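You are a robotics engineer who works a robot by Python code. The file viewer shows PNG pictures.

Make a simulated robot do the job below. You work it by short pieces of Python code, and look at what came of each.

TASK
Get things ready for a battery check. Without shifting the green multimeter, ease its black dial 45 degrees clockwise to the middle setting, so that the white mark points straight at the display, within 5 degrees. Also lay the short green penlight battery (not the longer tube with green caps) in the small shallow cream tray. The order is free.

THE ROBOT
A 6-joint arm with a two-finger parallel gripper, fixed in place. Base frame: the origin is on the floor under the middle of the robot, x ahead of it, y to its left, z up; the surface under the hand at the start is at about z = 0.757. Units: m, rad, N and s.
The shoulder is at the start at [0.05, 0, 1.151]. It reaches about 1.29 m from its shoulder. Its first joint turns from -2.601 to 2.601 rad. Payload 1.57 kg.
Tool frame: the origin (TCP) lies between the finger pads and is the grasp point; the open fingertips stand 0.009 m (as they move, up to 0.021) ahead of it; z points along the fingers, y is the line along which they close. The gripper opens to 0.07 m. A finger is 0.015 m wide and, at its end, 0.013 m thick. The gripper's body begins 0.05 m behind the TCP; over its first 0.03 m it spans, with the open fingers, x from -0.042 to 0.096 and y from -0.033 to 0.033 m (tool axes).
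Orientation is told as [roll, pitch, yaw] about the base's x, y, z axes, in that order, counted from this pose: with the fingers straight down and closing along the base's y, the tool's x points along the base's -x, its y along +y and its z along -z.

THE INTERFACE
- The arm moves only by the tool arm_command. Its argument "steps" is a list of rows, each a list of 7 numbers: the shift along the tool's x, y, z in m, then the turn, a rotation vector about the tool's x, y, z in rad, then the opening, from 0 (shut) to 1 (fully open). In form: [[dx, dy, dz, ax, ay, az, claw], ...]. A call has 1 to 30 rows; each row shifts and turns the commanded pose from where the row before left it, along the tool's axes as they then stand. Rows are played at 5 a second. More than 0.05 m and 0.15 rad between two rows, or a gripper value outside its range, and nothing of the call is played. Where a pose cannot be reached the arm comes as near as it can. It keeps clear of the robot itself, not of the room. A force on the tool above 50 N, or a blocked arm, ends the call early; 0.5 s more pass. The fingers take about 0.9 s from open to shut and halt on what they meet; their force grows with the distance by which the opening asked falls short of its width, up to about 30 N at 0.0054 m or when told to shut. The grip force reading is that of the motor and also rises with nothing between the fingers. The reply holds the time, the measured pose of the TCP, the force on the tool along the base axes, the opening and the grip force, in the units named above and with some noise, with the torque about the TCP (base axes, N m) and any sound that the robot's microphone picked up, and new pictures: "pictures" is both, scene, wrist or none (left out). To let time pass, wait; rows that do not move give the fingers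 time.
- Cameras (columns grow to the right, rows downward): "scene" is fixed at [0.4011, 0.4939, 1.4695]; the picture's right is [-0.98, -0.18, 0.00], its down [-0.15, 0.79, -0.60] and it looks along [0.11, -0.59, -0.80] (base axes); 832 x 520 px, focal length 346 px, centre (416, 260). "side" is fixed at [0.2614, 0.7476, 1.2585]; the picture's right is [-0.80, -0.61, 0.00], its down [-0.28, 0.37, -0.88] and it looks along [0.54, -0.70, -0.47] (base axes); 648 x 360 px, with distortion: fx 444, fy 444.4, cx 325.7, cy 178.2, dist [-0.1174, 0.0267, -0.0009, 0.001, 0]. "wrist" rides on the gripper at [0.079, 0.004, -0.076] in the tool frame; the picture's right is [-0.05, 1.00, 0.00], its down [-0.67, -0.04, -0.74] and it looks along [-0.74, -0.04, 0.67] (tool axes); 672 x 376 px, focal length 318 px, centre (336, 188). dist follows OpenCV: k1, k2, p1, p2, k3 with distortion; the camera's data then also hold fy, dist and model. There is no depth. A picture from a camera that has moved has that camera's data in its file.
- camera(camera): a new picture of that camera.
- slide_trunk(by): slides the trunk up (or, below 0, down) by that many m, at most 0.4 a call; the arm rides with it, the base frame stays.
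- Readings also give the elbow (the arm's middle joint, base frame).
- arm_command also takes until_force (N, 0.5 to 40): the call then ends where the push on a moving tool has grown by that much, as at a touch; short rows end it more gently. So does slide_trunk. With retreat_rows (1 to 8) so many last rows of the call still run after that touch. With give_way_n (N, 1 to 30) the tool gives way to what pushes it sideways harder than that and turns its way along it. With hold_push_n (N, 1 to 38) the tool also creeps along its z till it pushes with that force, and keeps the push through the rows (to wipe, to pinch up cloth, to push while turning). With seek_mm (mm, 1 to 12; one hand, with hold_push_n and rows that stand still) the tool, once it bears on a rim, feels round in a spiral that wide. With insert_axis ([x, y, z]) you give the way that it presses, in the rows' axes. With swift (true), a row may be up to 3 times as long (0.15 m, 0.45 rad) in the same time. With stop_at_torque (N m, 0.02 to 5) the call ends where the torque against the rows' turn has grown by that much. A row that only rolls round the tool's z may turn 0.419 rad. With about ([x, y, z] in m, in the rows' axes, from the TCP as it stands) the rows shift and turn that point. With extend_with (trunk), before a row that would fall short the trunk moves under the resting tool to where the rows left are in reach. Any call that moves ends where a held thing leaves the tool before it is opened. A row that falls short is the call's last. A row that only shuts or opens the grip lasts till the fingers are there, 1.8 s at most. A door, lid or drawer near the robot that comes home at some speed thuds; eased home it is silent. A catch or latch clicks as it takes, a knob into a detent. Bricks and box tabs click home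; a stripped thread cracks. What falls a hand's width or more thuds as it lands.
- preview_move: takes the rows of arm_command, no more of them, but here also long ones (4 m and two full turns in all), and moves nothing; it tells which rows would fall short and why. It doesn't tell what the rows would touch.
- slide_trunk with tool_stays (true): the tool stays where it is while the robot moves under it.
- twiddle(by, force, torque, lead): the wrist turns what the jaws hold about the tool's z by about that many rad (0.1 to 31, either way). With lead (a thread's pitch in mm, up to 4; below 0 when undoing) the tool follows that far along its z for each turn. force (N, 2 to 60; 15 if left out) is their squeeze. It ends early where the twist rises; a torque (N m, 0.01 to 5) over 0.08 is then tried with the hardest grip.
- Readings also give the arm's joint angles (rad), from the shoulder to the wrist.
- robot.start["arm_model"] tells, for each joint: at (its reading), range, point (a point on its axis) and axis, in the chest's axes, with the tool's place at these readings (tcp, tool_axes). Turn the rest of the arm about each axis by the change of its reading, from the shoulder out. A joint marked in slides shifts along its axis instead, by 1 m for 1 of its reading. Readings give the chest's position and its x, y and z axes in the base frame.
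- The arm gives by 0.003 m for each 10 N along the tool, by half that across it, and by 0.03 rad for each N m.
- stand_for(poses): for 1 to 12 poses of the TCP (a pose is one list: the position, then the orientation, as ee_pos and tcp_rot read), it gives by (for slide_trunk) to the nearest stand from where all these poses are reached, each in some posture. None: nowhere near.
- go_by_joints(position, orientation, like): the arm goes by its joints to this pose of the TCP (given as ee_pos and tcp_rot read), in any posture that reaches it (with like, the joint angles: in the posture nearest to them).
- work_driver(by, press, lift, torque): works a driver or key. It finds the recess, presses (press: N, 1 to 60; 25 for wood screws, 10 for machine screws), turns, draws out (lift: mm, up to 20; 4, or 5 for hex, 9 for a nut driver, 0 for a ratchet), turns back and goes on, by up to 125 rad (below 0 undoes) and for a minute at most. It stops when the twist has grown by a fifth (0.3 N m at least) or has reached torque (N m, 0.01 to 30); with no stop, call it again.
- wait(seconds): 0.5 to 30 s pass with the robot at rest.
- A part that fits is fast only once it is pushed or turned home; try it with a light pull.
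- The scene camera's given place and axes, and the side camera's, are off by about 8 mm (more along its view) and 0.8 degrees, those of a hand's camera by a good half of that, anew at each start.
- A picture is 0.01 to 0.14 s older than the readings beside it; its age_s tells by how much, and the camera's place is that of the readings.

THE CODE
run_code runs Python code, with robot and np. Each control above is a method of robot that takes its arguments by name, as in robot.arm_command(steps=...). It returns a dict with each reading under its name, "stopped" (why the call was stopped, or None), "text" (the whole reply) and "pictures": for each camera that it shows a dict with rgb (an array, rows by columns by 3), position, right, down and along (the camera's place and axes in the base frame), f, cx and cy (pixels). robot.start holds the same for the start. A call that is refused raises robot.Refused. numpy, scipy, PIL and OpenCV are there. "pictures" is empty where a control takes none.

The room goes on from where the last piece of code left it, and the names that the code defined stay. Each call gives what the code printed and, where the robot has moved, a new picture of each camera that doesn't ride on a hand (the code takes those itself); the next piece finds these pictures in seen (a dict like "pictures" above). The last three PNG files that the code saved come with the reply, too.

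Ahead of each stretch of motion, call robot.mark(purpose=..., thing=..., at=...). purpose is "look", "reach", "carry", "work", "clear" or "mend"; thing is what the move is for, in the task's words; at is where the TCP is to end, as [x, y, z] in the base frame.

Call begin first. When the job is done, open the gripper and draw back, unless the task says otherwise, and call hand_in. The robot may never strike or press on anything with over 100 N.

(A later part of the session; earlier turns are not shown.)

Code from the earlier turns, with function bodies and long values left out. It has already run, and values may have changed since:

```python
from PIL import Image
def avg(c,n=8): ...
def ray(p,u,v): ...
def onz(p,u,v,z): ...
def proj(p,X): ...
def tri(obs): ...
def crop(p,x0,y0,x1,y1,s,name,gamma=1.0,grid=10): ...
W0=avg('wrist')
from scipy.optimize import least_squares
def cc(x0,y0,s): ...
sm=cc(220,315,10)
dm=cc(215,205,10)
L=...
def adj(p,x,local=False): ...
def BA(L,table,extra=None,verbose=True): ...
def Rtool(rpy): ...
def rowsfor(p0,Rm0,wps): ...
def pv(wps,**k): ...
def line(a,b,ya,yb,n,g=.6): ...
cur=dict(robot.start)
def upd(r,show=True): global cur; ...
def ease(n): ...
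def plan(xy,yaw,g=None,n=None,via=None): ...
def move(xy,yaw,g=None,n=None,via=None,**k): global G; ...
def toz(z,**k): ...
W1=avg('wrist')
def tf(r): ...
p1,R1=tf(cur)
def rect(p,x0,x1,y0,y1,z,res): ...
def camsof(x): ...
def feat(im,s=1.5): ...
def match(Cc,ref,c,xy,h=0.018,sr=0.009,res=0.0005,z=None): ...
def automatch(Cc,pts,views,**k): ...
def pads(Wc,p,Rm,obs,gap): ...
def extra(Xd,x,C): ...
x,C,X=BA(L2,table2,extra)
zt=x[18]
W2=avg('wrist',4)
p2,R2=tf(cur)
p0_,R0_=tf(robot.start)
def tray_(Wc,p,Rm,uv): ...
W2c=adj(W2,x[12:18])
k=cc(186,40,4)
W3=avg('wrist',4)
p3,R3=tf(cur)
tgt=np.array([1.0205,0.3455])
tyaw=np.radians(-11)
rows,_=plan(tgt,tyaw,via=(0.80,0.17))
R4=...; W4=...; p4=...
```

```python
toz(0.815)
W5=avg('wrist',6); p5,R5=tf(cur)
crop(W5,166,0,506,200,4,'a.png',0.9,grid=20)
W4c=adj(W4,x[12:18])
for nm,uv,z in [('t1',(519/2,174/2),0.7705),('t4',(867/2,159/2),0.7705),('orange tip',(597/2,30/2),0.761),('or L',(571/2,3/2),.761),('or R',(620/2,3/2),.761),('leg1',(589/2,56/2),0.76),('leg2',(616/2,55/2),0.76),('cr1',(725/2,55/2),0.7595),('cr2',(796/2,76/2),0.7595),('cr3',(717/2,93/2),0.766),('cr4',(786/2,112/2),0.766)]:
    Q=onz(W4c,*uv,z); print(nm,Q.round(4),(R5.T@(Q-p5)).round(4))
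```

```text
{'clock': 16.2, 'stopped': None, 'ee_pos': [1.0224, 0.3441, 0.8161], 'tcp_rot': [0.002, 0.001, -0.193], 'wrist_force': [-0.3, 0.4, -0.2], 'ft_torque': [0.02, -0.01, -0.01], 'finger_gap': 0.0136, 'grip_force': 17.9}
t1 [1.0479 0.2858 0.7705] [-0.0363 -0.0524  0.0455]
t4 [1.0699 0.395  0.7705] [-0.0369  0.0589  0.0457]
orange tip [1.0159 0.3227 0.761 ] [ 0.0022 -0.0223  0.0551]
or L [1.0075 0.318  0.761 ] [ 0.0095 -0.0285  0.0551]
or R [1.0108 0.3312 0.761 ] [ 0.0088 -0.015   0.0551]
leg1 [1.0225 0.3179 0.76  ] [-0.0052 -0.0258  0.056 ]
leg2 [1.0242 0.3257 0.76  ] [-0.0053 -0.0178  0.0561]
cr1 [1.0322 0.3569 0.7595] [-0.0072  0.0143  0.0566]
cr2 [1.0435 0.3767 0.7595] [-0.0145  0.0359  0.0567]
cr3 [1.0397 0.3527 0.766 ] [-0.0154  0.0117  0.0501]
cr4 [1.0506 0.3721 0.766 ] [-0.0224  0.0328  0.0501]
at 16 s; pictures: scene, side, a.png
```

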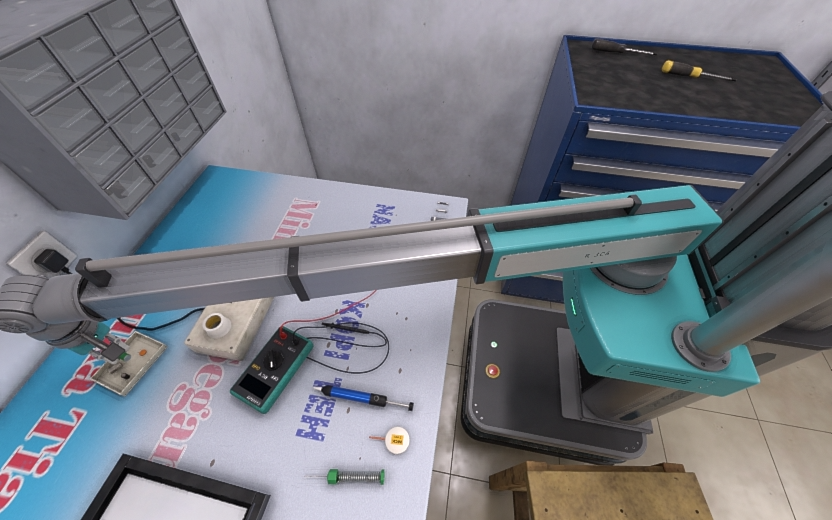

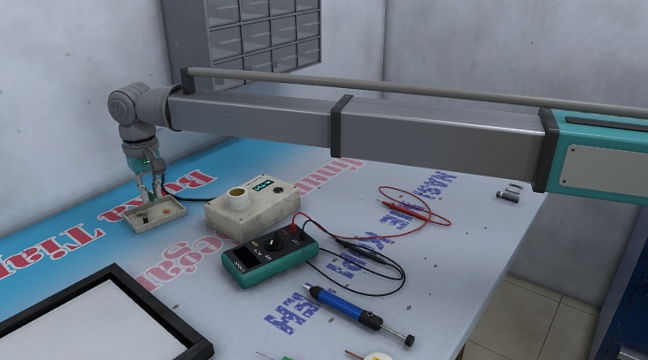

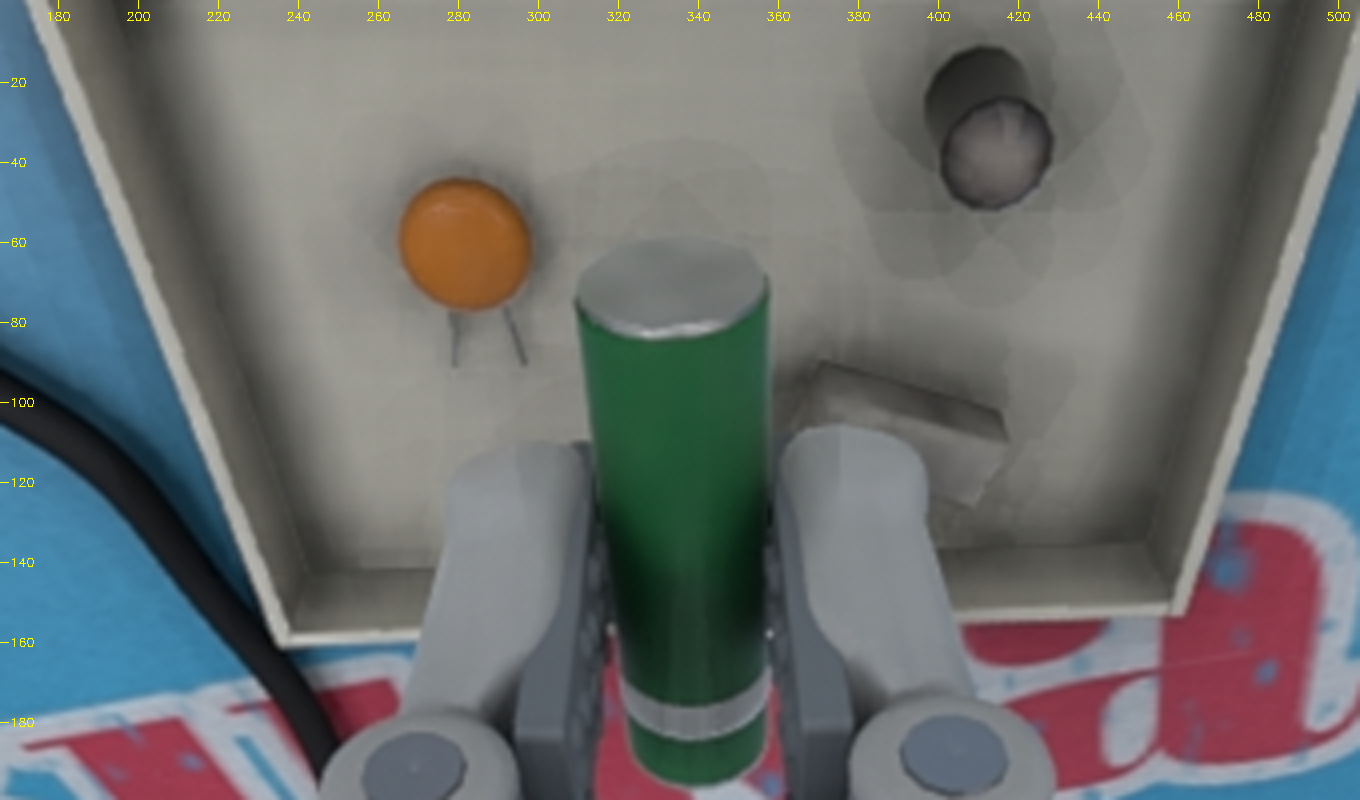

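```python
W5c=adj(W5,x[12:18]); k=cc(166,0,4)
def T5(Q): return (R5.T@(Q-p5)).round(4)
for nm,a,b in [('t1',(519/2,174/2),k(281,645)),('t4',(867/2,159/2),k(1183,613)),('leg1',(589/2,56/2),k(454,366)),('leg2',(616/2,55/2),k(526,364)),('cr1',(725/2,55/2),k(819,362)),('cr2',(796/2,76/2),k(1001,411)),('cr4',(786/2,112/2),k(972,507))]:
    Q,e=tri([(W4c,*a),(W5c,*b)]); print(nm,Q.round(4),T5(Q),e)
pts_={}
for nm,uv,z in [('t1',k(281,645),.771),('t4',k(1183,613),.771),('f1',k(312,572),.7595),('f4',k(1148,543),.7595),('or',k(465,245),.7615),('orR',k(531,245),.7615),('leg1',k(454,366),.76),('leg2',k(526,364),.76),('cr1',k(819,362),.7595),('cr2',k(1001,411),.7595),('cr2top',k(1010,442),.7675),('cr4',k(972,507),.7675),('capbase',k(977,98),.7595),('captop',k(997,153),.773),('captopL',k(941,153),.773)]:
    Q=onz(W5c,*uv,z); pts_[nm]=Q; print(nm,Q.round(4),T5(Q))
```

```text
t1 [1.0465 0.2873 0.7736] [-0.0346 -0.0513  0.0424] [array([0.3, 0.2]), array([-0.5, -0.1])]
t4 [1.0672 0.3945 0.7747] [-0.0343  0.058   0.0415] [array([ 0.5, -0.2]), array([-0.7,  0.2])]
leg1 [1.022  0.3184 0.7617] [-0.0046 -0.0254  0.0543] [array([0.3, 0.1]), array([-0.3, -0.1])]
leg2 [1.0236 0.3262 0.7619] [-0.0046 -0.0174  0.0542] [array([0.3, 0.1]), array([-0.5, -0.1])]
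cr1 [1.0312 0.3574 0.762 ] [-0.0061  0.0147  0.0541] [array([ 0.8, -0.1]), array([-1.1,  0.2])]
cr2 [1.0418 0.3766 0.7631] [-0.0128  0.0355  0.053 ] [array([ 0.4, -0.2]), array([-0.6,  0.2])]
cr4 [1.0479 0.3719 0.7713] [-0.0197  0.032   0.0448] [array([ 0.2, -0. ]), array([-0.2,  0. ])]
t1 [1.0488 0.2857 0.771 ] [-0.0371 -0.0523  0.045 ]
t4 [1.0708 0.3959 0.771 ] [-0.0376  0.06    0.0452]
f1 [1.0472 0.2884 0.7595] [-0.0351 -0.0501  0.0565]
f4 [1.0688 0.3944 0.7595] [-0.036   0.0581  0.0567]
or [1.0093 0.3248 0.7615] [ 0.0091 -0.0216  0.0546]
orR [1.011  0.3314 0.7615] [ 0.0087 -0.0148  0.0546]
leg1 [1.023  0.3179 0.76  ] [-0.0057 -0.0257  0.056 ]
leg2 [1.0247 0.3259 0.76  ] [-0.0058 -0.0176  0.0561]
cr1 [1.0328 0.3578 0.7595] [-0.0076  0.0154  0.0566]
cr2 [1.0443 0.3773 0.7595] [-0.0152  0.0367  0.0567]
cr2top [1.0429 0.3771 0.7675] [-0.0138  0.0362  0.0487]
cr4 [1.051  0.3723 0.7675] [-0.0227  0.0331  0.0486]
capbase [1.0084 0.3772 0.7595] [0.02   0.0297 0.0567]
captop [1.0077 0.377  0.773 ] [0.0207 0.0293 0.0432]
captopL [1.0065 0.3722 0.773 ] [0.021  0.0244 0.0432]
at 16 s; pictures: none, as the robot has not moved
```

```python
def rpts(x0,x1,y0,y1,n=10):
    t=np.linspace(0,1,n)
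    return np.r_[np.c_[x0+(x1-x0)*t,np.full(n,y0)],np.c_[x0+(x1-x0)*t,np.full(n,y1)],np.c_[np.full(n,x0),y0+(y1-y0)*t],np.c_[np.full(n,x1),y0+(y1-y0)*t]]
body=np.r_[rpts(-0.0275,0.0228,-0.007,0.007,26),rpts(-0.0075,0.0075,-0.0228,0.0228,24)]
bc=np.array([-0.0143,0.024]); be=np.array([-0.007,0.021]); be/=np.linalg.norm(be); bn=np.array([be[1],-be[0]])
def clear(P):
    d1=np.linalg.norm(P-[0.0093,-0.0216],axis=-1)-0.007
    d2=np.linalg.norm(P-[0.0208,0.0295],axis=-1)-0.005
    q=np.stack([np.abs((P-bc)@be)-0.0112,np.abs((P-bc)@bn)-0.0047],-1); d3=np.linalg.norm(np.maximum(q,0),axis=-1)+np.minimum(q.max(-1),0)
    d4=np.minimum.reduce([P[...,0]+0.0335,0.043-P[...,0],P[...,1]+0.049,0.056-P[...,1]])
    return np.stack([d1.min(-1),d2.min(-1),d3.min(-1),d4.min(-1)],-1)
best=[]
gx,gy=np.meshgrid(np.arange(-0.02,0.035,0.0005),np.arange(-0.04,0.03,0.0005)); g=np.c_[gx.ravel(),gy.ravel()]
for a in np.radians(np.arange(-90,91,5)):
    Rz=np.array([[np.cos(a),-np.sin(a)],[np.sin(a),np.cos(a)]])
    c=clear((body@Rz.T)[None]+g[:,None]); i=c.min(1).argmax(); print(round(np.degrees(a)),g[i].round(4),c[i].round(4))
```

```text
-90 [0.0195 0.0085] [0.001  0.0007 0.003  0.0007]
-85 [-0.006 -0.023] [0.0004 0.0281 0.0081 0.0027]
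-80 [-0.005 -0.024] [0.0004 0.0296 0.0096 0.0013]
-75 [0.0125 0.01  ] [0.0011 0.0011 0.0017 0.0065]
-70 [0.0125 0.0105] [0.0024 0.0023 0.003  0.0065]
-65 [0.014  0.0085] [0.0033 0.0031 0.0069 0.0052]
-60 [0.015 0.006] [0.0047 0.0048 0.005  0.0045]
-55 [0.016 0.006] [0.0043 0.004  0.0038 0.004 ]
-50 [0.018  0.0075] [0.0026 0.0026 0.0041 0.0027]
-45 [0.02   0.0085] [0.0017 0.0018 0.0044 0.0016]
-40 [0.0195 0.0295] [0.0218 0.0012 0.0058 0.0015]
-35 [0.019  0.0295] [0.0213 0.001  0.0061 0.0013]
-30 [0.019  0.0295] [0.021  0.0009 0.0051 0.0008]
-25 [0.0185 0.029 ] [0.0205 0.0006 0.0032 0.0009]
-20 [-0.0025 -0.001 ] [0.0013 0.0094 0.0012 0.0028]
-15 [-0.002  -0.0025] [0.0014 0.0103 0.0014 0.0031]
-10 [ 0.012  -0.0065] [0.0005 0.0092 0.0069 0.0073]
-5 [0.019  0.0295] [0.022  0.0008 0.0006 0.0007]
0 [0.0195 0.0295] [0.0214 0.0013 0.0008 0.0007]
5 [ 0.008  -0.0065] [0.0005 0.0096 0.0049 0.0117]
10 [ 0.0065 -0.0065] [0.0004 0.0114 0.0015 0.0117]
15 [0.0115 0.0105] [0.0012 0.0015 0.0013 0.0077]
20 [0.012 0.011] [0.0023 0.0021 0.0029 0.0072]
25 [0.013  0.0095] [0.0028 0.0029 0.006  0.0064]
30 [0.015 0.006] [0.0042 0.0043 0.0055 0.0048]
35 [0.016  0.0055] [0.0044 0.005  0.0045 0.0043]
40 [0.0165 0.0065] [0.0029 0.0029 0.0036 0.0045]
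45 [0.02  0.029] [0.0195 0.0016 0.0019 0.0016]
50 [0.0195 0.029 ] [0.0181 0.0013 0.0037 0.0012]
55 [0.019 0.029] [0.0171 0.0009 0.0056 0.001 ]
60 [0.0155 0.0175] [0.0049 0.0006 0.0008 0.004 ]
65 [0.0165 0.017 ] [0.0039 0.0006 0.0006 0.0027]
70 [-0.001  -0.0015] [0.0009 0.0091 0.0008 0.0085]
75 [-0.0015 -0.0015] [0.0017 0.0095 0.0019 0.008 ]
80 [0.018  0.0135] [0.0016 0.0016 0.0014 0.0012]
85 [0.0185 0.0135] [0.0013 0.0011 0.002  0.0011]
90 [0.0195 0.013 ] [0.0008 0.0007 0.003  0.0007]
at 16 s; pictures: none, as the robot has not moved
```

```python
pm=np.array([1.0217,0.3443,p5[2]])
# use the camera's averaged place to denoise the TCP of that picture
off=np.mean([R.T@(Wc['position']-p) for Wc,p,R in [(W0,p0_,R0_),(W1,p1,R1),(W2,p2,R2),(W3,p3,R3),(W4,p4,R4),(W5,p5,R5)]],0); print(off)
T=(p5+R5@np.array([0.0148,0.0058,0]))[:2]; tyaw=cur['tcp_rot'][2]-np.radians(32.5); print(T,tyaw)
robot.mark(purpose='carry',thing='short green penlight battery into the cream tray',at=[float(T[0]),float(T[1]),0.783])
move(T,tyaw,n=6)
toz(0.795)
W6=avg('wrist',4); p6,R6=tf(cur)
crop(W6,166,0,506,240,4,'a.png',0.9,grid=20)
```

```text
[ 0.07953226  0.00433018 -0.07550722]
[1.00898727 0.352631  ] -0.7602320068981572
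{'clock': 17.7, 'stopped': None, 'ee_pos': [1.0073, 0.3531, 0.8142], 'tcp_rot': [-0.001, 0.0, -0.758], 'wrist_force': [0.5, 0.4, -0.2], 'ft_torque': [-0.01, 0.03, 0.01], 'finger_gap': 0.0136, 'grip_force': 17.9}
{'clock': 18.6, 'stopped': None, 'ee_pos': [1.0067, 0.3544, 0.7972], 'tcp_rot': [-0.001, 0.001, -0.758], 'wrist_force': [-0.3, -0.4, 0.2], 'ft_torque': [0.01, -0.02, -0.02], 'finger_gap': 0.0136, 'grip_force': 17.8}
at 19 s; pictures: scene, side, a.png
```

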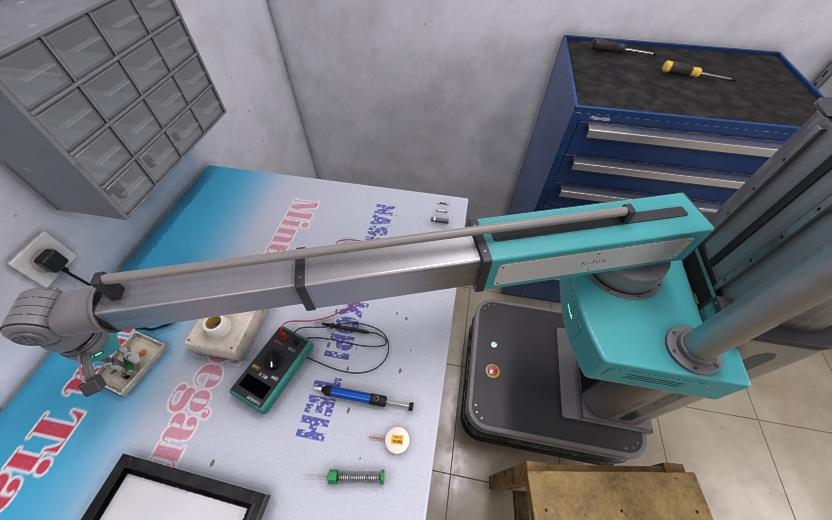

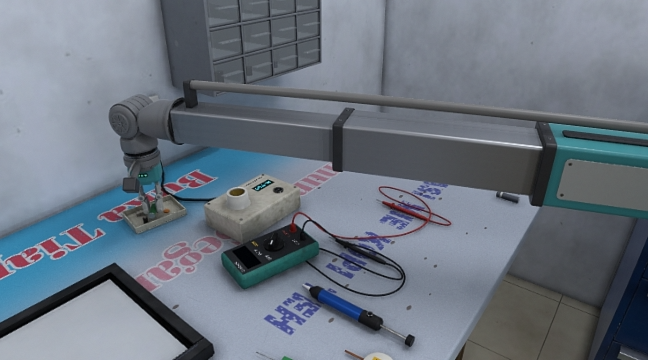

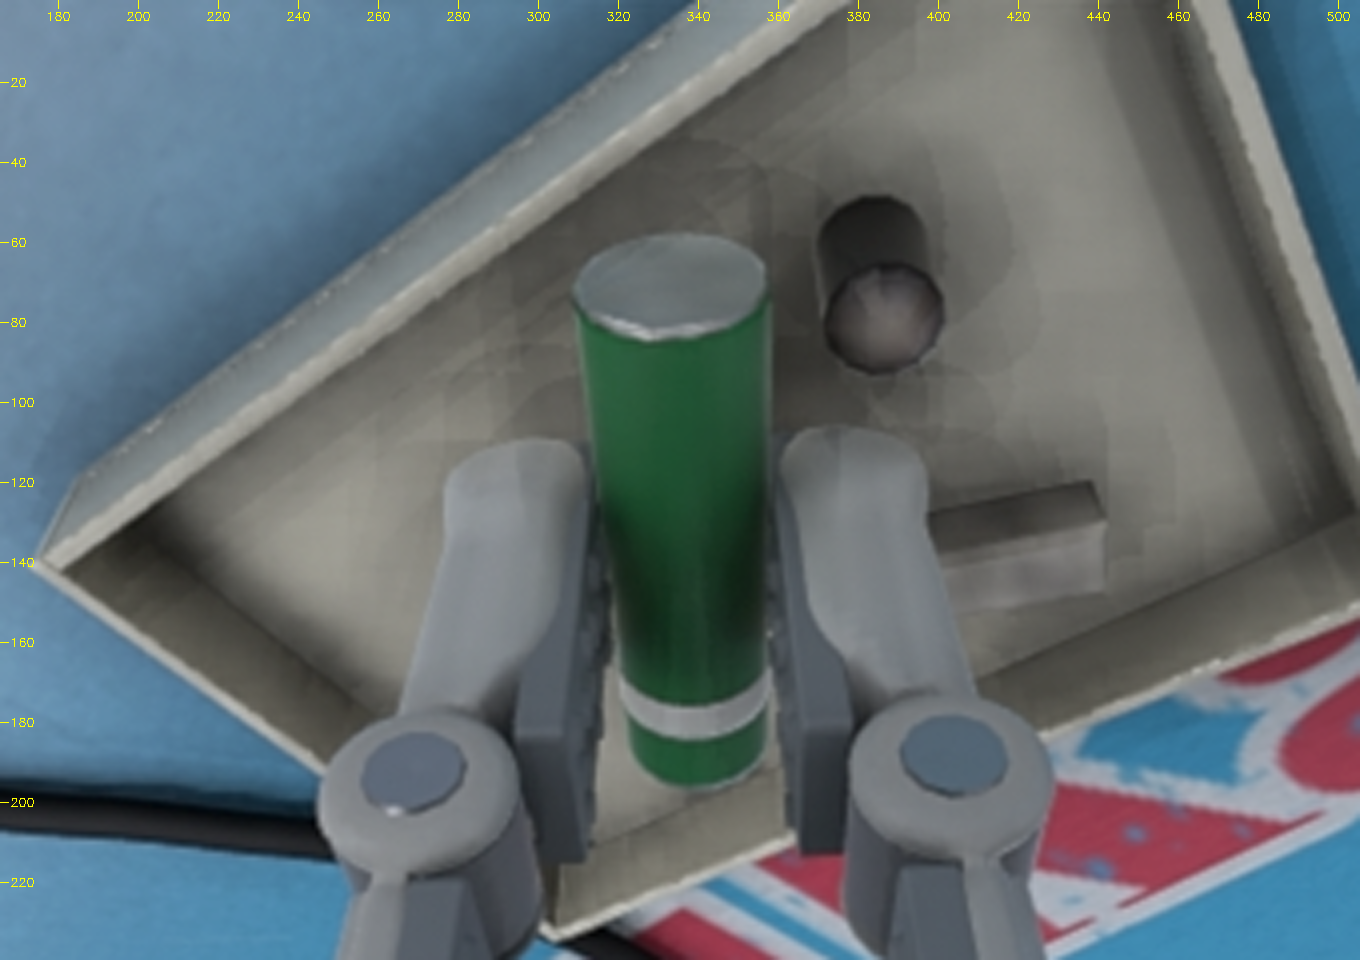

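```python
W6c=adj(W6,x[12:18]); k=cc(166,0,4)
p6=W6['position']-R6@off; print(p6)
for nm,uv,z in [('wall in',k(690,122),.7725),('wall in',k(560,212),.7725),('wall in',k(430,304),.7725),('captop',k(885,318),.7745),('capL',k(826,325),.7745),('capfar',k(880,374),.7745),('capbase',k(872,245),.761),('block',k(932,511),.761),('t2',k(42,562),.7725),('t1',k(555,942),.7725)]:
    Q=onz(W6c,*uv,z); print(nm,Q.round(4),(R6.T@(Q-p6)).round(4))
print(tri([(W5c,*cc(166,0,4)(997,153)),(W6c,*k(885,318))]))
print(tri([(W5c,*cc(166,0,4)(281,645)),(W6c,*k(555,942)),(W4c,519/2,174/2)]))
```

```text
[1.00747368 0.3527764  0.79641766]
wall in [0.9863 0.3757 0.7725] [0.0311 0.0021 0.0239]
wall in [0.9838 0.3641 0.7725] [ 0.0249 -0.0081  0.024 ]
wall in [0.981  0.351  0.7725] [ 0.0179 -0.0195  0.024 ]
captop [1.0074 0.3761 0.7745] [0.0161 0.0169 0.0219]
capL [1.0045 0.3725 0.7745] [0.0157 0.0123 0.0219]
capfar [1.011  0.3726 0.7745] [0.011  0.0169 0.0219]
capbase [1.0082 0.3758 0.761 ] [0.0152 0.0173 0.0354]
block [1.0349 0.3615 0.761 ] [-0.014   0.0253  0.0354]
t2 [0.9697 0.3029 0.7725] [-0.0069 -0.0622  0.024 ]
t1 [1.0479 0.2855 0.7725] [-0.0756 -0.021   0.0239]
(array([1.00638839, 0.37657836, 0.77608351]), [array([0.1, 0.5]), array([-0.4, -0.4])])
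(array([1.04629067, 0.28744766, 0.77399451]), [array([-0.4,  0.1]), array([-0.2, -0.2]), array([0.4, 0.2])])
at 19 s; pictures: none, as the robot has not moved
```

```python
r=upd(robot.slide_trunk(by=-0.0150,until_force=2.0)); print(r['text'])
W7=avg('wrist',4); p7,R7=tf(cur); print(W7['position']-R7@off)
crop(W7,166,0,506,240,4,'a.png',0.9,grid=20)
```

```text
{'clock': 20.4, 'stopped': 'the force on the tool changed by as much as was asked; the commanded pose is now the measured one', 'ee_pos': [1.0073, 0.3543, 0.7833], 'tcp_rot': [-0.001, -0.001, -0.754], 'wrist_force': [0.0, 0.2, 3.4], 'ft_torque': [-0.01, -0.01, -0.03], 'finger_gap': 0.0136, 'grip_force': 17.9}
clock: 20.4
ee_pos: [1.0073, 0.3543, 0.7833]
tcp_rot: [-0.001, -0.001, -0.754]
wrist_force: [0.0, 0.2, 3.4]
ft_torque: [-0.01, -0.01, -0.03]
finger_gap: 0.0136
grip_force: 17.9
joint angles: [-0.354, 0.0, 0.271, 0.271, -0.002, -1.571, 1.112]
elbow: [0.9118, 0.3188, 0.9705]
trunk travel left (down, up): [-0.463, 0.507]
chest position: [-0.0, -0.0009, 0.9686]
chest axes: [[1.0, 0.0, 0.0001], [0.0, 1.0, 0.0001], [-0.0001, -0.0001, 1.0]]
stopped: the force on the tool changed by as much as was asked; the commanded pose is now the measured one
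[1.00701461 0.35419218 0.78327672]
at 20 s; pictures: scene, side, a.png
```

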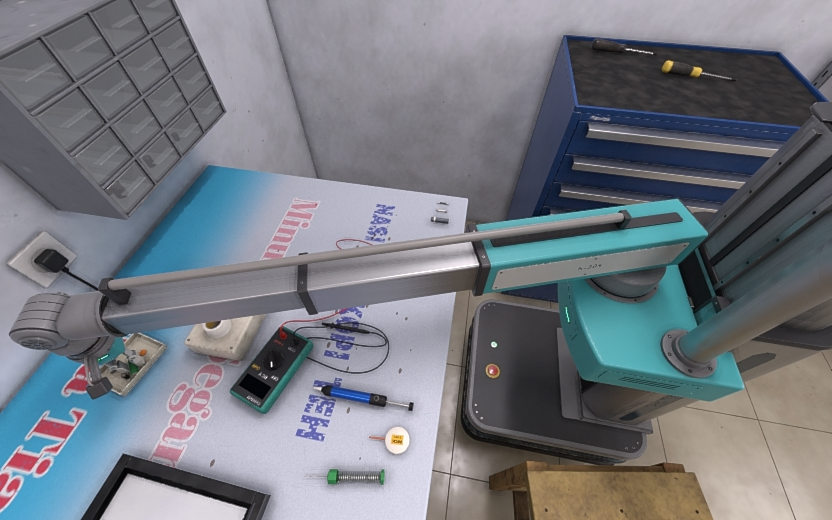

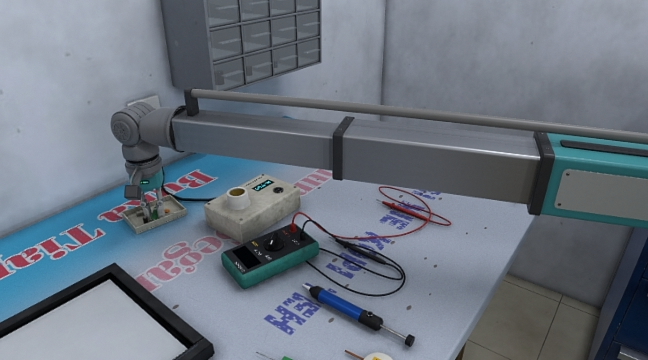

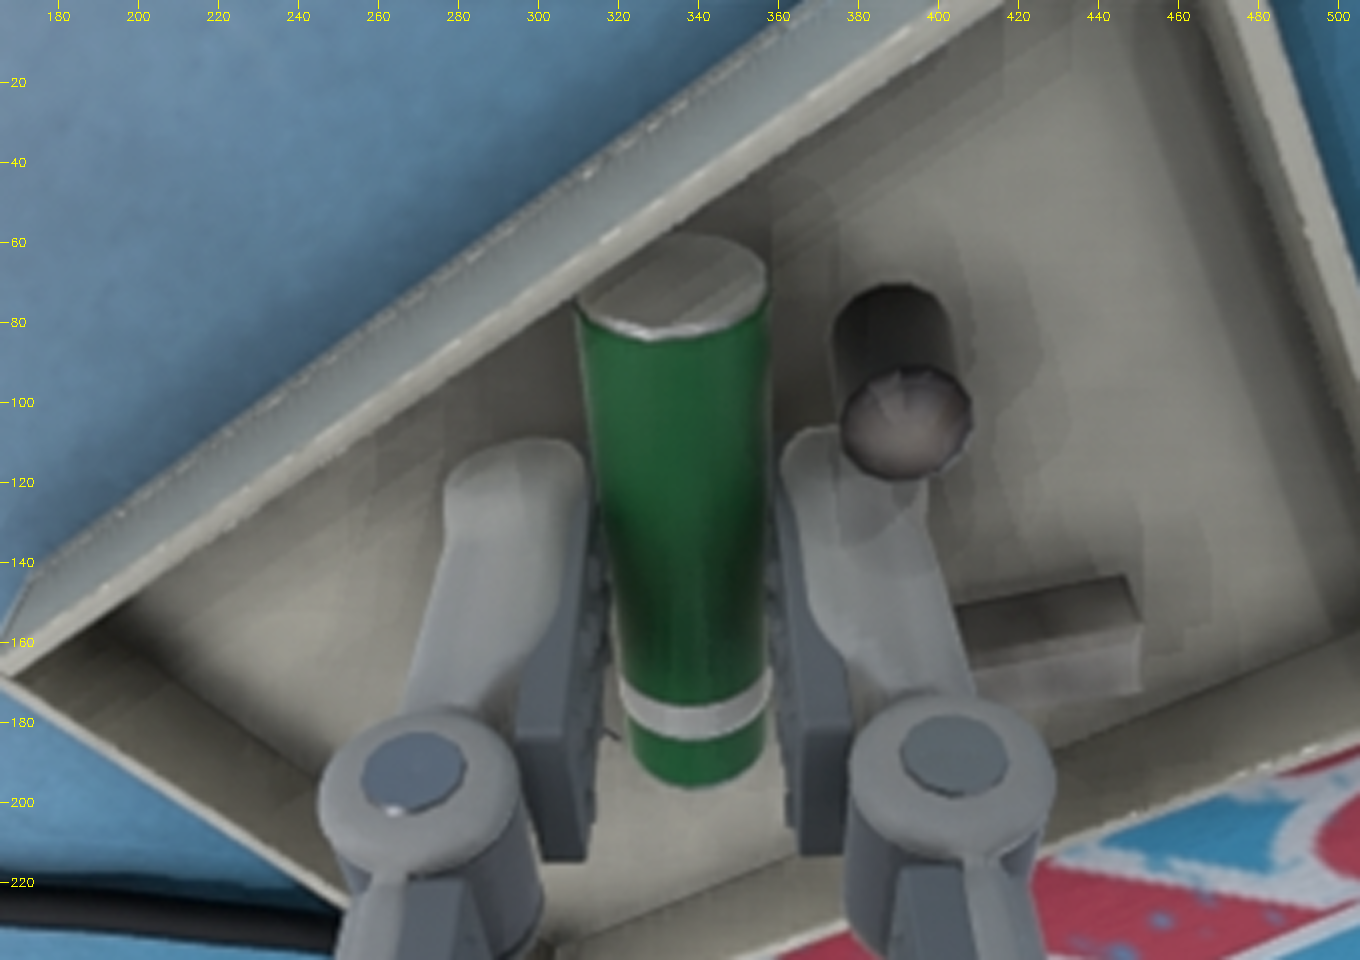

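```python
robot.mark(purpose='clear',thing='short green penlight battery',at=[1.0072,0.354,0.872])
upd(robot.arm_command(steps=[[0,0,0,0,0,0,0.30]])); G=0.30
toz(0.872)
W8=avg('wrist',4); p8,R8=tf(cur)
crop(W8,166,0,506,200,4,'a.png',0.9,grid=20)
for nm,s,d in [('bar back',sm(522,362),dm(610,285)),('bar front',sm(517,535),dm(557,403)),('mark in',sm(513,463),dm(573,350)),('mark out',sm(518,527),dm(558,397)),('redloop',sm(660,72),dm(830,78))]:
    print(nm,tri([(C['S'],*s),(C['D'],*d)]))
d1,d2,d3,d4=[X[n] for n in ['d1','d2','d3','d4']]
print(np.degrees(np.arctan2(*((d2-d1)+(d3-d4))[[1,0]]))-90, (d1+d2+d3+d4)/4)
ims=[rect(C[c],0.64,0.79,0.21,0.40,z,0.0004) for z in (0.7905,0.8055) for c in 'SD']
Image.fromarray((255*(np.hstack(ims)/255.)**0.6).astype(np.uint8)).save('b.png')
```

```text
{'clock': 20.9, 'stopped': None, 'ee_pos': [1.0074, 0.3544, 0.7829], 'tcp_rot': [-0.001, -0.001, -0.754], 'wrist_force': [-0.8, 0.1, -0.6], 'ft_torque': [-0.02, 0.03, 0.04], 'finger_gap': 0.0208, 'grip_force': 0.5}
{'clock': 22.4, 'stopped': None, 'ee_pos': [1.0067, 0.3547, 0.8704], 'tcp_rot': [-0.001, -0.001, -0.754], 'wrist_force': [0.4, 0.5, 0.1], 'ft_torque': [0.01, 0.01, -0.01], 'finger_gap': 0.0208, 'grip_force': 0.1}
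bar back (array([0.72433909, 0.28845433, 0.80531102]), [array([-0.5,  0.2]), array([0.5, 0.1])])
bar front (array([0.70912376, 0.32034884, 0.80562945]), [array([ 0.3, -0.1]), array([-0.4, -0.1])])
mark in (array([0.71627124, 0.30772713, 0.80609015]), [array([-0.1,  0. ]), array([0., 0.])])
mark out (array([0.70976482, 0.31903069, 0.80576195]), [array([ 0.2, -0. ]), array([-0.2, -0. ])])
redloop (array([0.71666346, 0.23247965, 0.82249425]), [array([-1.9,  0.6]), array([2. , 0.3])])
73.54915576122264 [0.73379746 0.35415168 0.79013177]
at 22 s; pictures: scene, side, a.png, b.png
```

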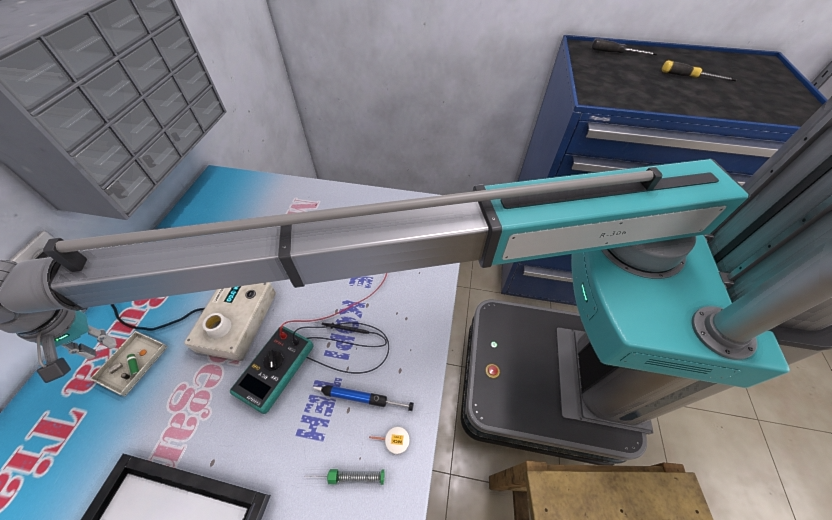

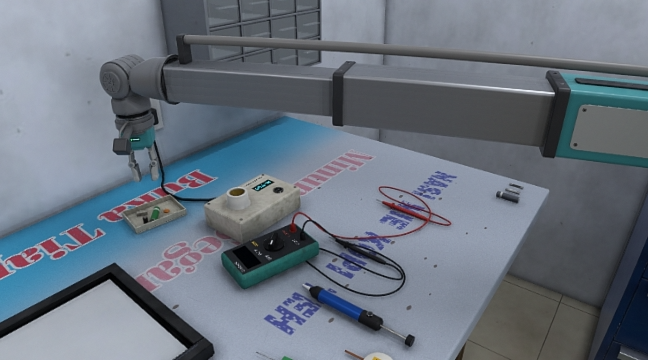

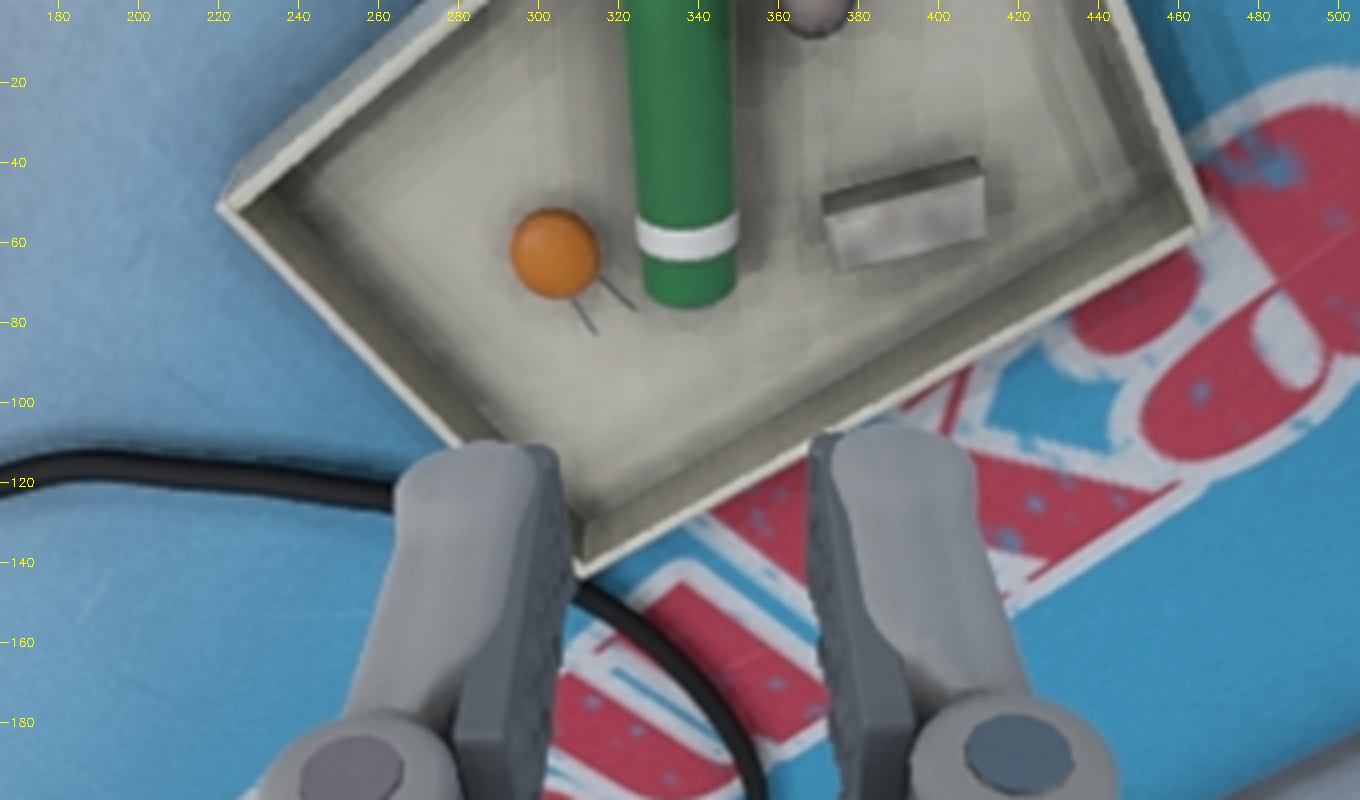

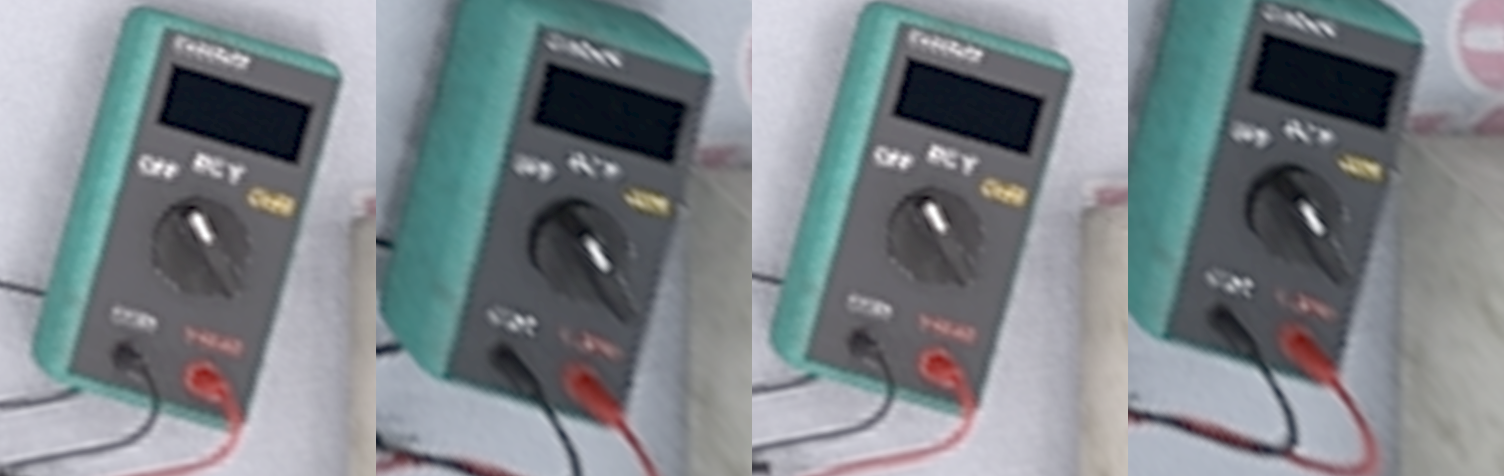

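```python
dial=np.array([0.7185,0.3035]); dyaw=np.radians(-61.5)
robot.mark(purpose='reach',thing='black dial of the green multimeter',at=[0.7185,0.3035,0.817])
move(dial,dyaw,0.40)
W9=avg('wrist',6); p9,R9=tf(cur); p9=W9['position']-R9@off
toz(0.842)
W10=avg('wrist',6); p10,R10=tf(cur); p10=W10['position']-R10@off; print(p9,p10)
crop(W9,166,0,506,220,4,'a.png',0.6,grid=20)
crop(W10,166,0,506,220,4,'b.png',0.6,grid=20)
```

```text
{'clock': 25.4, 'stopped': None, 'ee_pos': [0.719, 0.3028, 0.8706], 'tcp_rot': [0.001, -0.003, -1.076], 'wrist_force': [-0.7, 0.2, -1.2], 'ft_torque': [0.02, 0.01, -0.01], 'finger_gap': 0.0277, 'grip_force': 0.0}
{'clock': 26.4, 'stopped': None, 'ee_pos': [0.7182, 0.302, 0.8408], 'tcp_rot': [0.001, -0.003, -1.076], 'wrist_force': [0.3, 0.1, 0.1], 'ft_torque': [-0.01, -0.03, -0.01], 'finger_gap': 0.0277, 'grip_force': 0.1}
[0.7180291  0.30148702 0.87202743] [0.7189291  0.30198702 0.84342743]
at 26 s; pictures: scene, side, a.png, b.png
```

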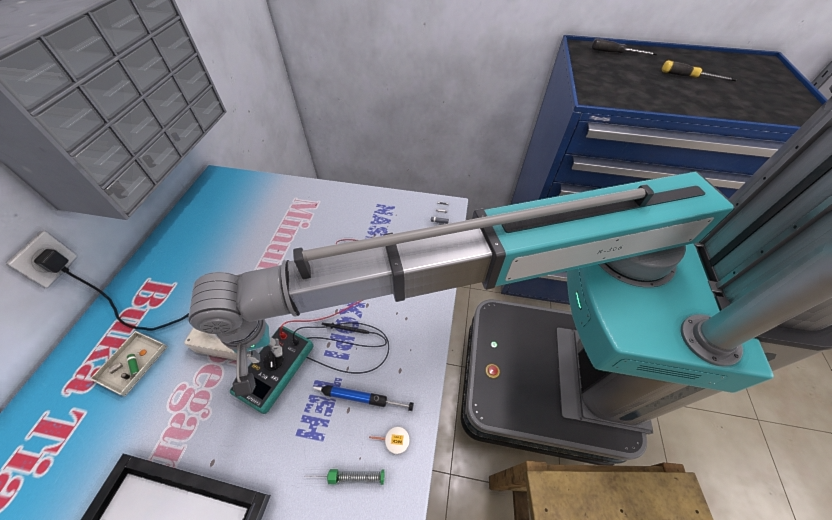

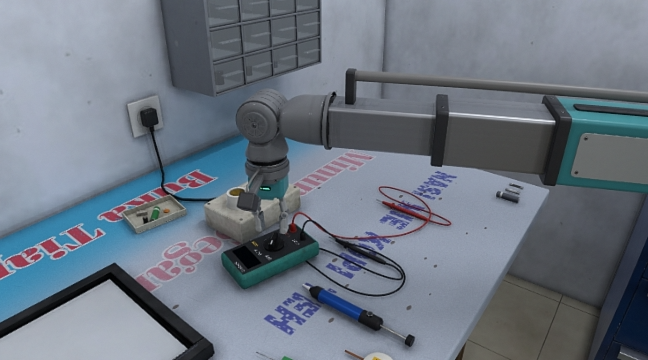

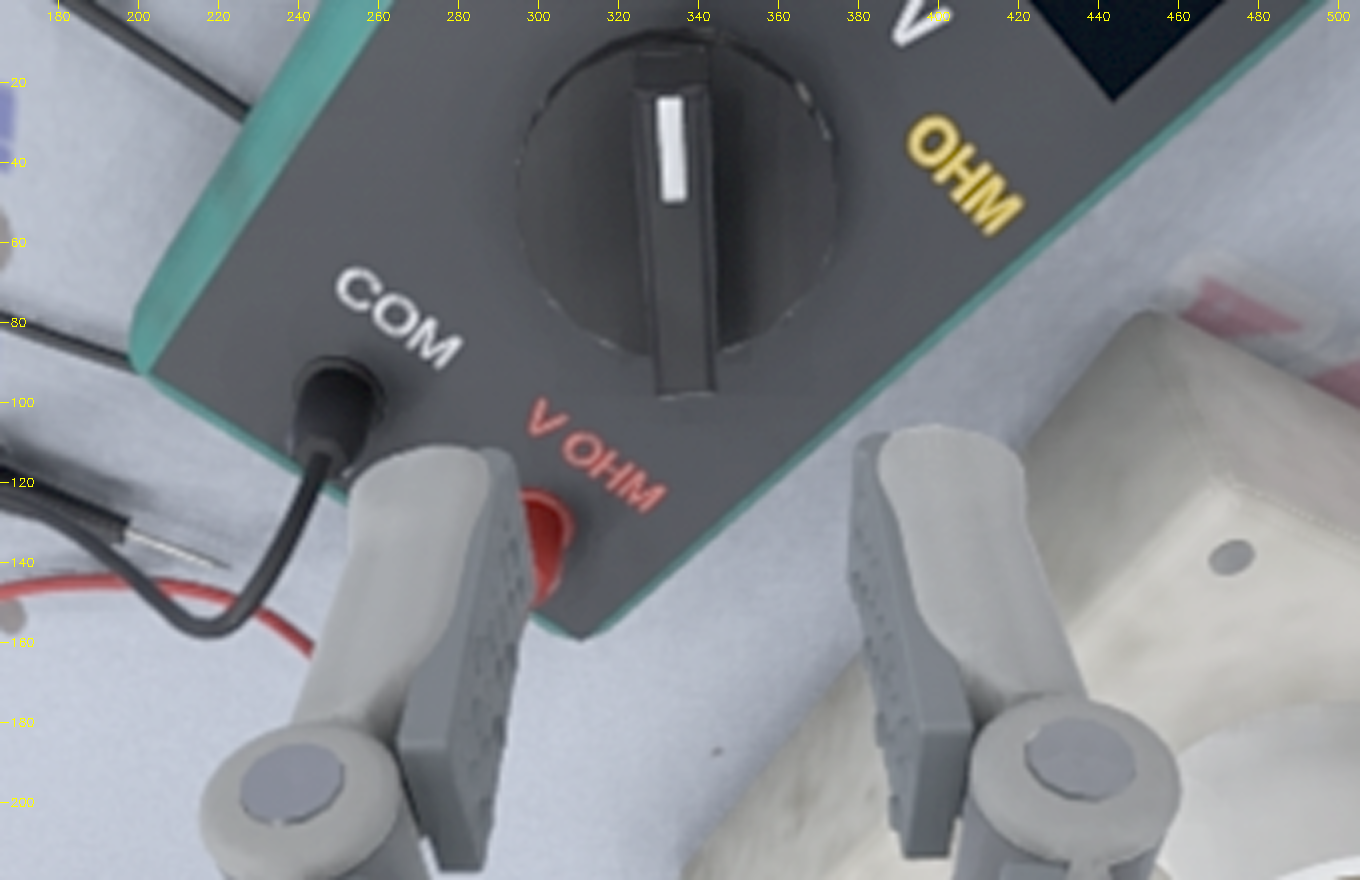

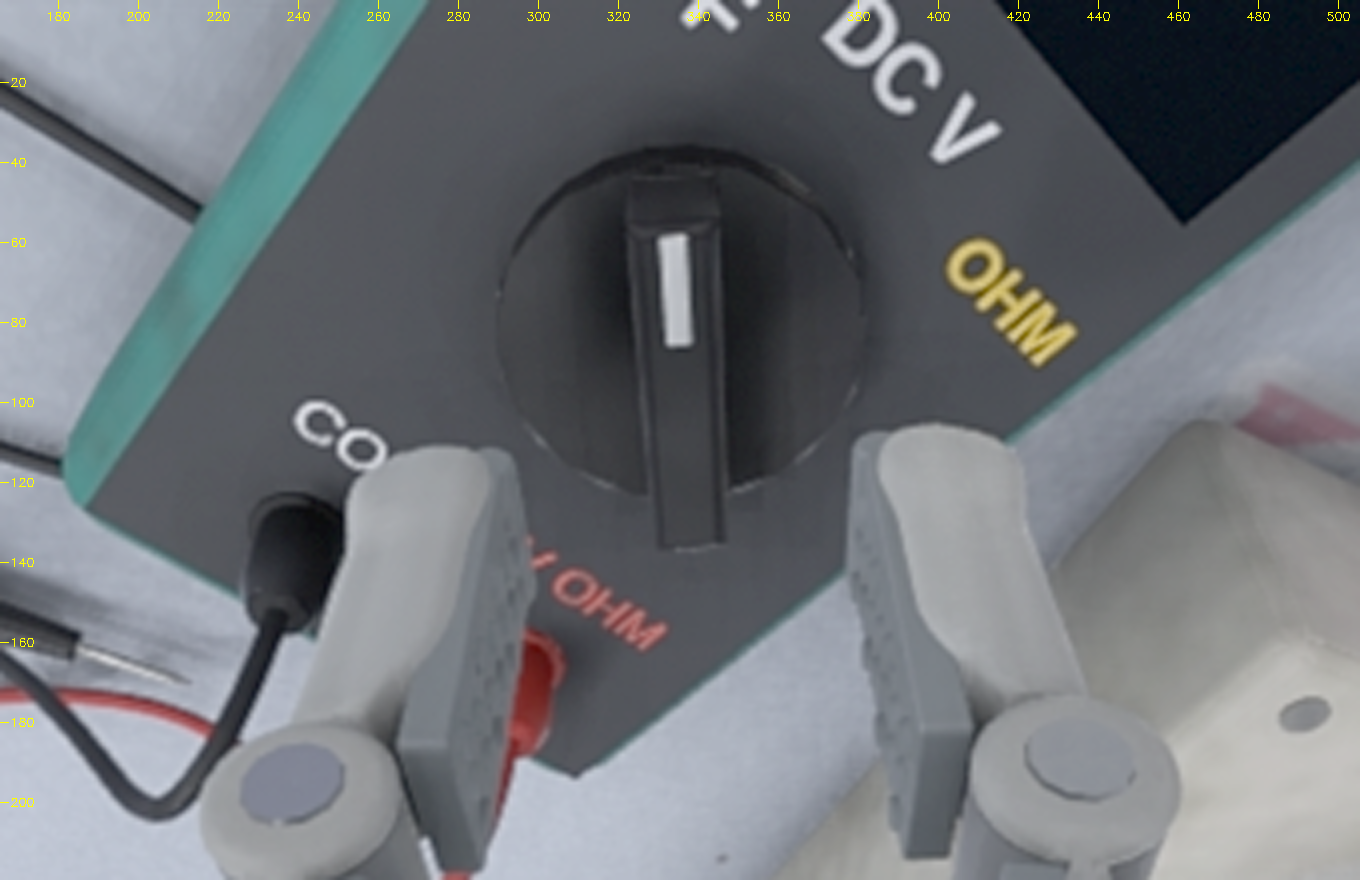

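```python
k=cc(166,0,4)
W9c=adj(W9,x[12:18]); W10c=adj(W10,x[12:18])
def T10(Q): return (R10.T@(Q-p10)).round(4)
for nm,obs in [('mark',[(W9c,*k(672,149)),(W10c,*k(676,290)),(C['S'],*L['mark']['S']),(C['D'],*L['mark']['D'])]),
 ('d1',[(W9c,*k(1114,102)),(W10c,*k(1185,225)),(C['S'],*L['d1']['S']),(C['D'],*L['d1']['D'])]),
 ('I',[(W9c,*k(1232,557)),(W10c,*k(1305,714)),(C['S'],*L['I']['S']),(C['D'],*L['I']['D'])]),
 ('corner',[(W9c,*k(149,372)),(W10c,*k(87,508)),(C['S'],*sm(880,268)),(C['D'],*dm(1010,365))]),
 ('M',[(W9c,*k(717,751)),(W10c,*k(722,858)),(C['S'],*L['M']['S'])])]:
    Q,e=tri(obs); print(nm,Q.round(4),T10(Q),e, X.get(nm))
for Wc,pp,pts in [(W9c,p9,dict(fl=(637,92),fr=(710,88),bl=(655,398),br=(717,394),m0=(669,98),m1=(674,201))),(W10c,p10,dict(fl=(629,226),fr=(719,221),bl=(657,552),br=(726,546),m0=(672,235),m1=(679,346)))]:
    Q={n:onz(Wc,*k(*uv),0.8055) for n,uv in pts.items()}
    c=(Q['fl']+Q['fr']+Q['bl']+Q['br'])/4; d=Q['fl']+Q['fr']-Q['bl']-Q['br']
    print(c.round(4),(R10.T@(c-pp)).round(4),np.degrees(np.arctan2(d[1],d[0])),np.linalg.norm(d)/2,np.linalg.norm(Q['fl']-Q['fr']),np.linalg.norm(Q['bl']-Q['br']))
for z in (0.792,0.794,0.796):
    Q=np.array([onz(W10c,*k(*uv),z)[:2] for uv in [(499,296),(536,437),(585,478),(640,495),(735,492),(790,468),(835,425),(866,320),(852,255)]])
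    o=least_squares(lambda q:np.linalg.norm(Q-q[:2],axis=1)-q[2],[.718,.303,.02]); print(z,o.x.round(4),T10(np.r_[o.x[:2],z]),np.abs(o.fun).max())
for a,b in [((87,508),(428,0)),((1005,440),(1358,157)),((578,775),(1358,157)),((1185,225),(1358,80))]:
    d=onz(W10c,*k(*b),0.790)-onz(W10c,*k(*a),0.790); print(np.degrees(np.arctan2(d[1],d[0])))
# height of the bar's front face
o=onz(W10c,*k(674,224),0.8055); d=ray(W10c,*k(672,176)); t=np.linalg.norm((o-W10c['position'])[:2])/np.linalg.norm(d[:2]); print('bar foot',W10c['position']+t*d)
im=rect(W10c,0.66,0.79,0.24,0.37,0.790,0.00015); Image.fromarray((255*(im/255.)**0.6).astype(np.uint8)).save('a.png')
```

```text
mark [0.7128 0.3126 0.8065] [ 0.0123 -0.0004  0.0369] [array([ 3. , -1.7]), array([-0.2, -2.4]), array([ 0.3, -0.4]), array([ 0.4, -0.4])] [0.71327805 0.31316153 0.80574705]
d1 [0.76   0.3324 0.7886] [0.0074 0.0506 0.0549] [array([ 3.3, -1.5]), array([ 0., -3.]), array([ 0.2, -0.8]), array([ 0.4, -0. ])] [0.75868716 0.33437822 0.7903241 ]
I [0.8046 0.2963 0.8082] [-0.0456  0.0727  0.0355] [array([ 2.6, -0.9]), array([-0.1, -1.6]), array([ 0.2, -0.4]), array([ 0.4, -0.3])] [0.80499453 0.29694801 0.80770313]
corner [0.6648 0.2519 0.7944] [-0.0182 -0.0714  0.049 ] [array([ 1.8, -1. ]), array([-1. , -1.4]), array([ 0.3, -0.2]), array([-0. , -0.6])] [ 1.20358636 -0.26273232  0.75728448]
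M [0.7844 0.181  0.7602] [-1.373e-01  1.000e-04  8.360e-02] [array([1. , 0.3]), array([-0.5,  0.1]), array([0.2, 0.1])] [0.78660703 0.17972821 0.75730002]
[0.7181 0.3005 0.8055] [-0.0007 -0.0005  0.0665] 117.59454362600002 0.036065635217924046 0.007499330925105219 0.007698493561416707
[0.7193 0.3007 0.8055] [-0.0012 -0.0004  0.0379] 118.16081832826418 0.03666514302787301 0.007914948195079782 0.00759238247639632
0.792 [0.7199 0.2986 0.0199] [-0.0032 -0.0008  0.0514] 0.0003011374099233001
0.794 [0.7194 0.2997 0.0196] [-0.002  -0.0007  0.0494] 0.0002962005515845696
0.796 [0.7189 0.3008 0.0192] [-0.0009 -0.0007  0.0474] 0.000291265533030903
73.7059836930034
74.72243396385122
74.23482077426786
74.7350942291213
bar foot [0.7104397  0.31667972 0.79618713]
at 26 s; pictures: a.png
```

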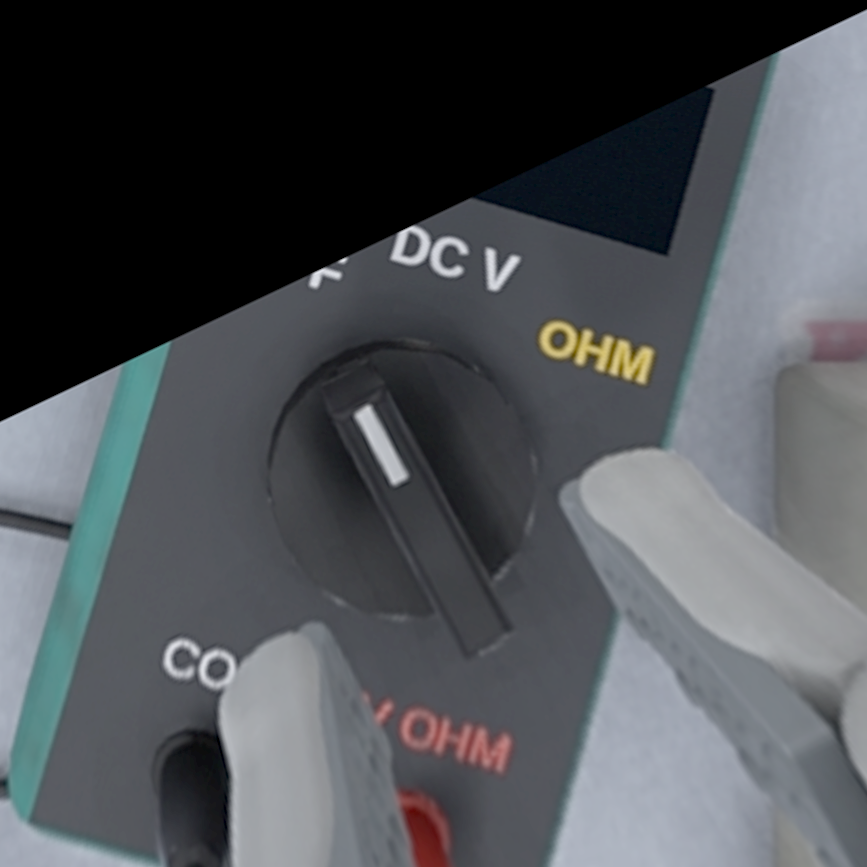

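```python
robot.mark(purpose='reach',thing='black dial of the green multimeter',at=[0.719,0.3012,0.8185])
upd(robot.slide_trunk(by=-0.0238)); print(cur['text'])
W11=avg('wrist',6); p11,R11=tf(cur); p11=W11['position']-R11@off; print(p11)
crop(W11,166,0,506,240,4,'a.png',0.6,grid=20)
```

```text
{'clock': 27.4, 'stopped': None, 'ee_pos': [0.719, 0.3009, 0.8197], 'tcp_rot': [0.001, -0.003, -1.076], 'wrist_force': [-0.1, -0.3, 0.3], 'ft_torque': [0.0, 0.01, -0.02], 'finger_gap': 0.0277, 'grip_force': 0.0}
clock: 27.4
ee_pos: [0.719, 0.3009, 0.8197]
tcp_rot: [0.001, -0.003, -1.076]
wrist_force: [-0.1, -0.3, 0.3]
ft_torque: [0.0, 0.01, -0.02]
finger_gap: 0.0277
grip_force: 0.0
joint angles: [-0.424, 0.0, 0.127, 0.127, -0.003, -1.571, 1.501]
elbow: [0.6258, 0.2587, 1.0037]
trunk travel left (down, up): [-0.5, 0.47]
chest position: [0.0004, -0.0002, 1.006]
chest axes: [[1.0, 0.0, -0.0001], [0.0, 1.0, 0.0], [0.0001, 0.0, 1.0]]
[0.7168291  0.30208702 0.82022743]
at 27 s; pictures: scene, side, a.png
```

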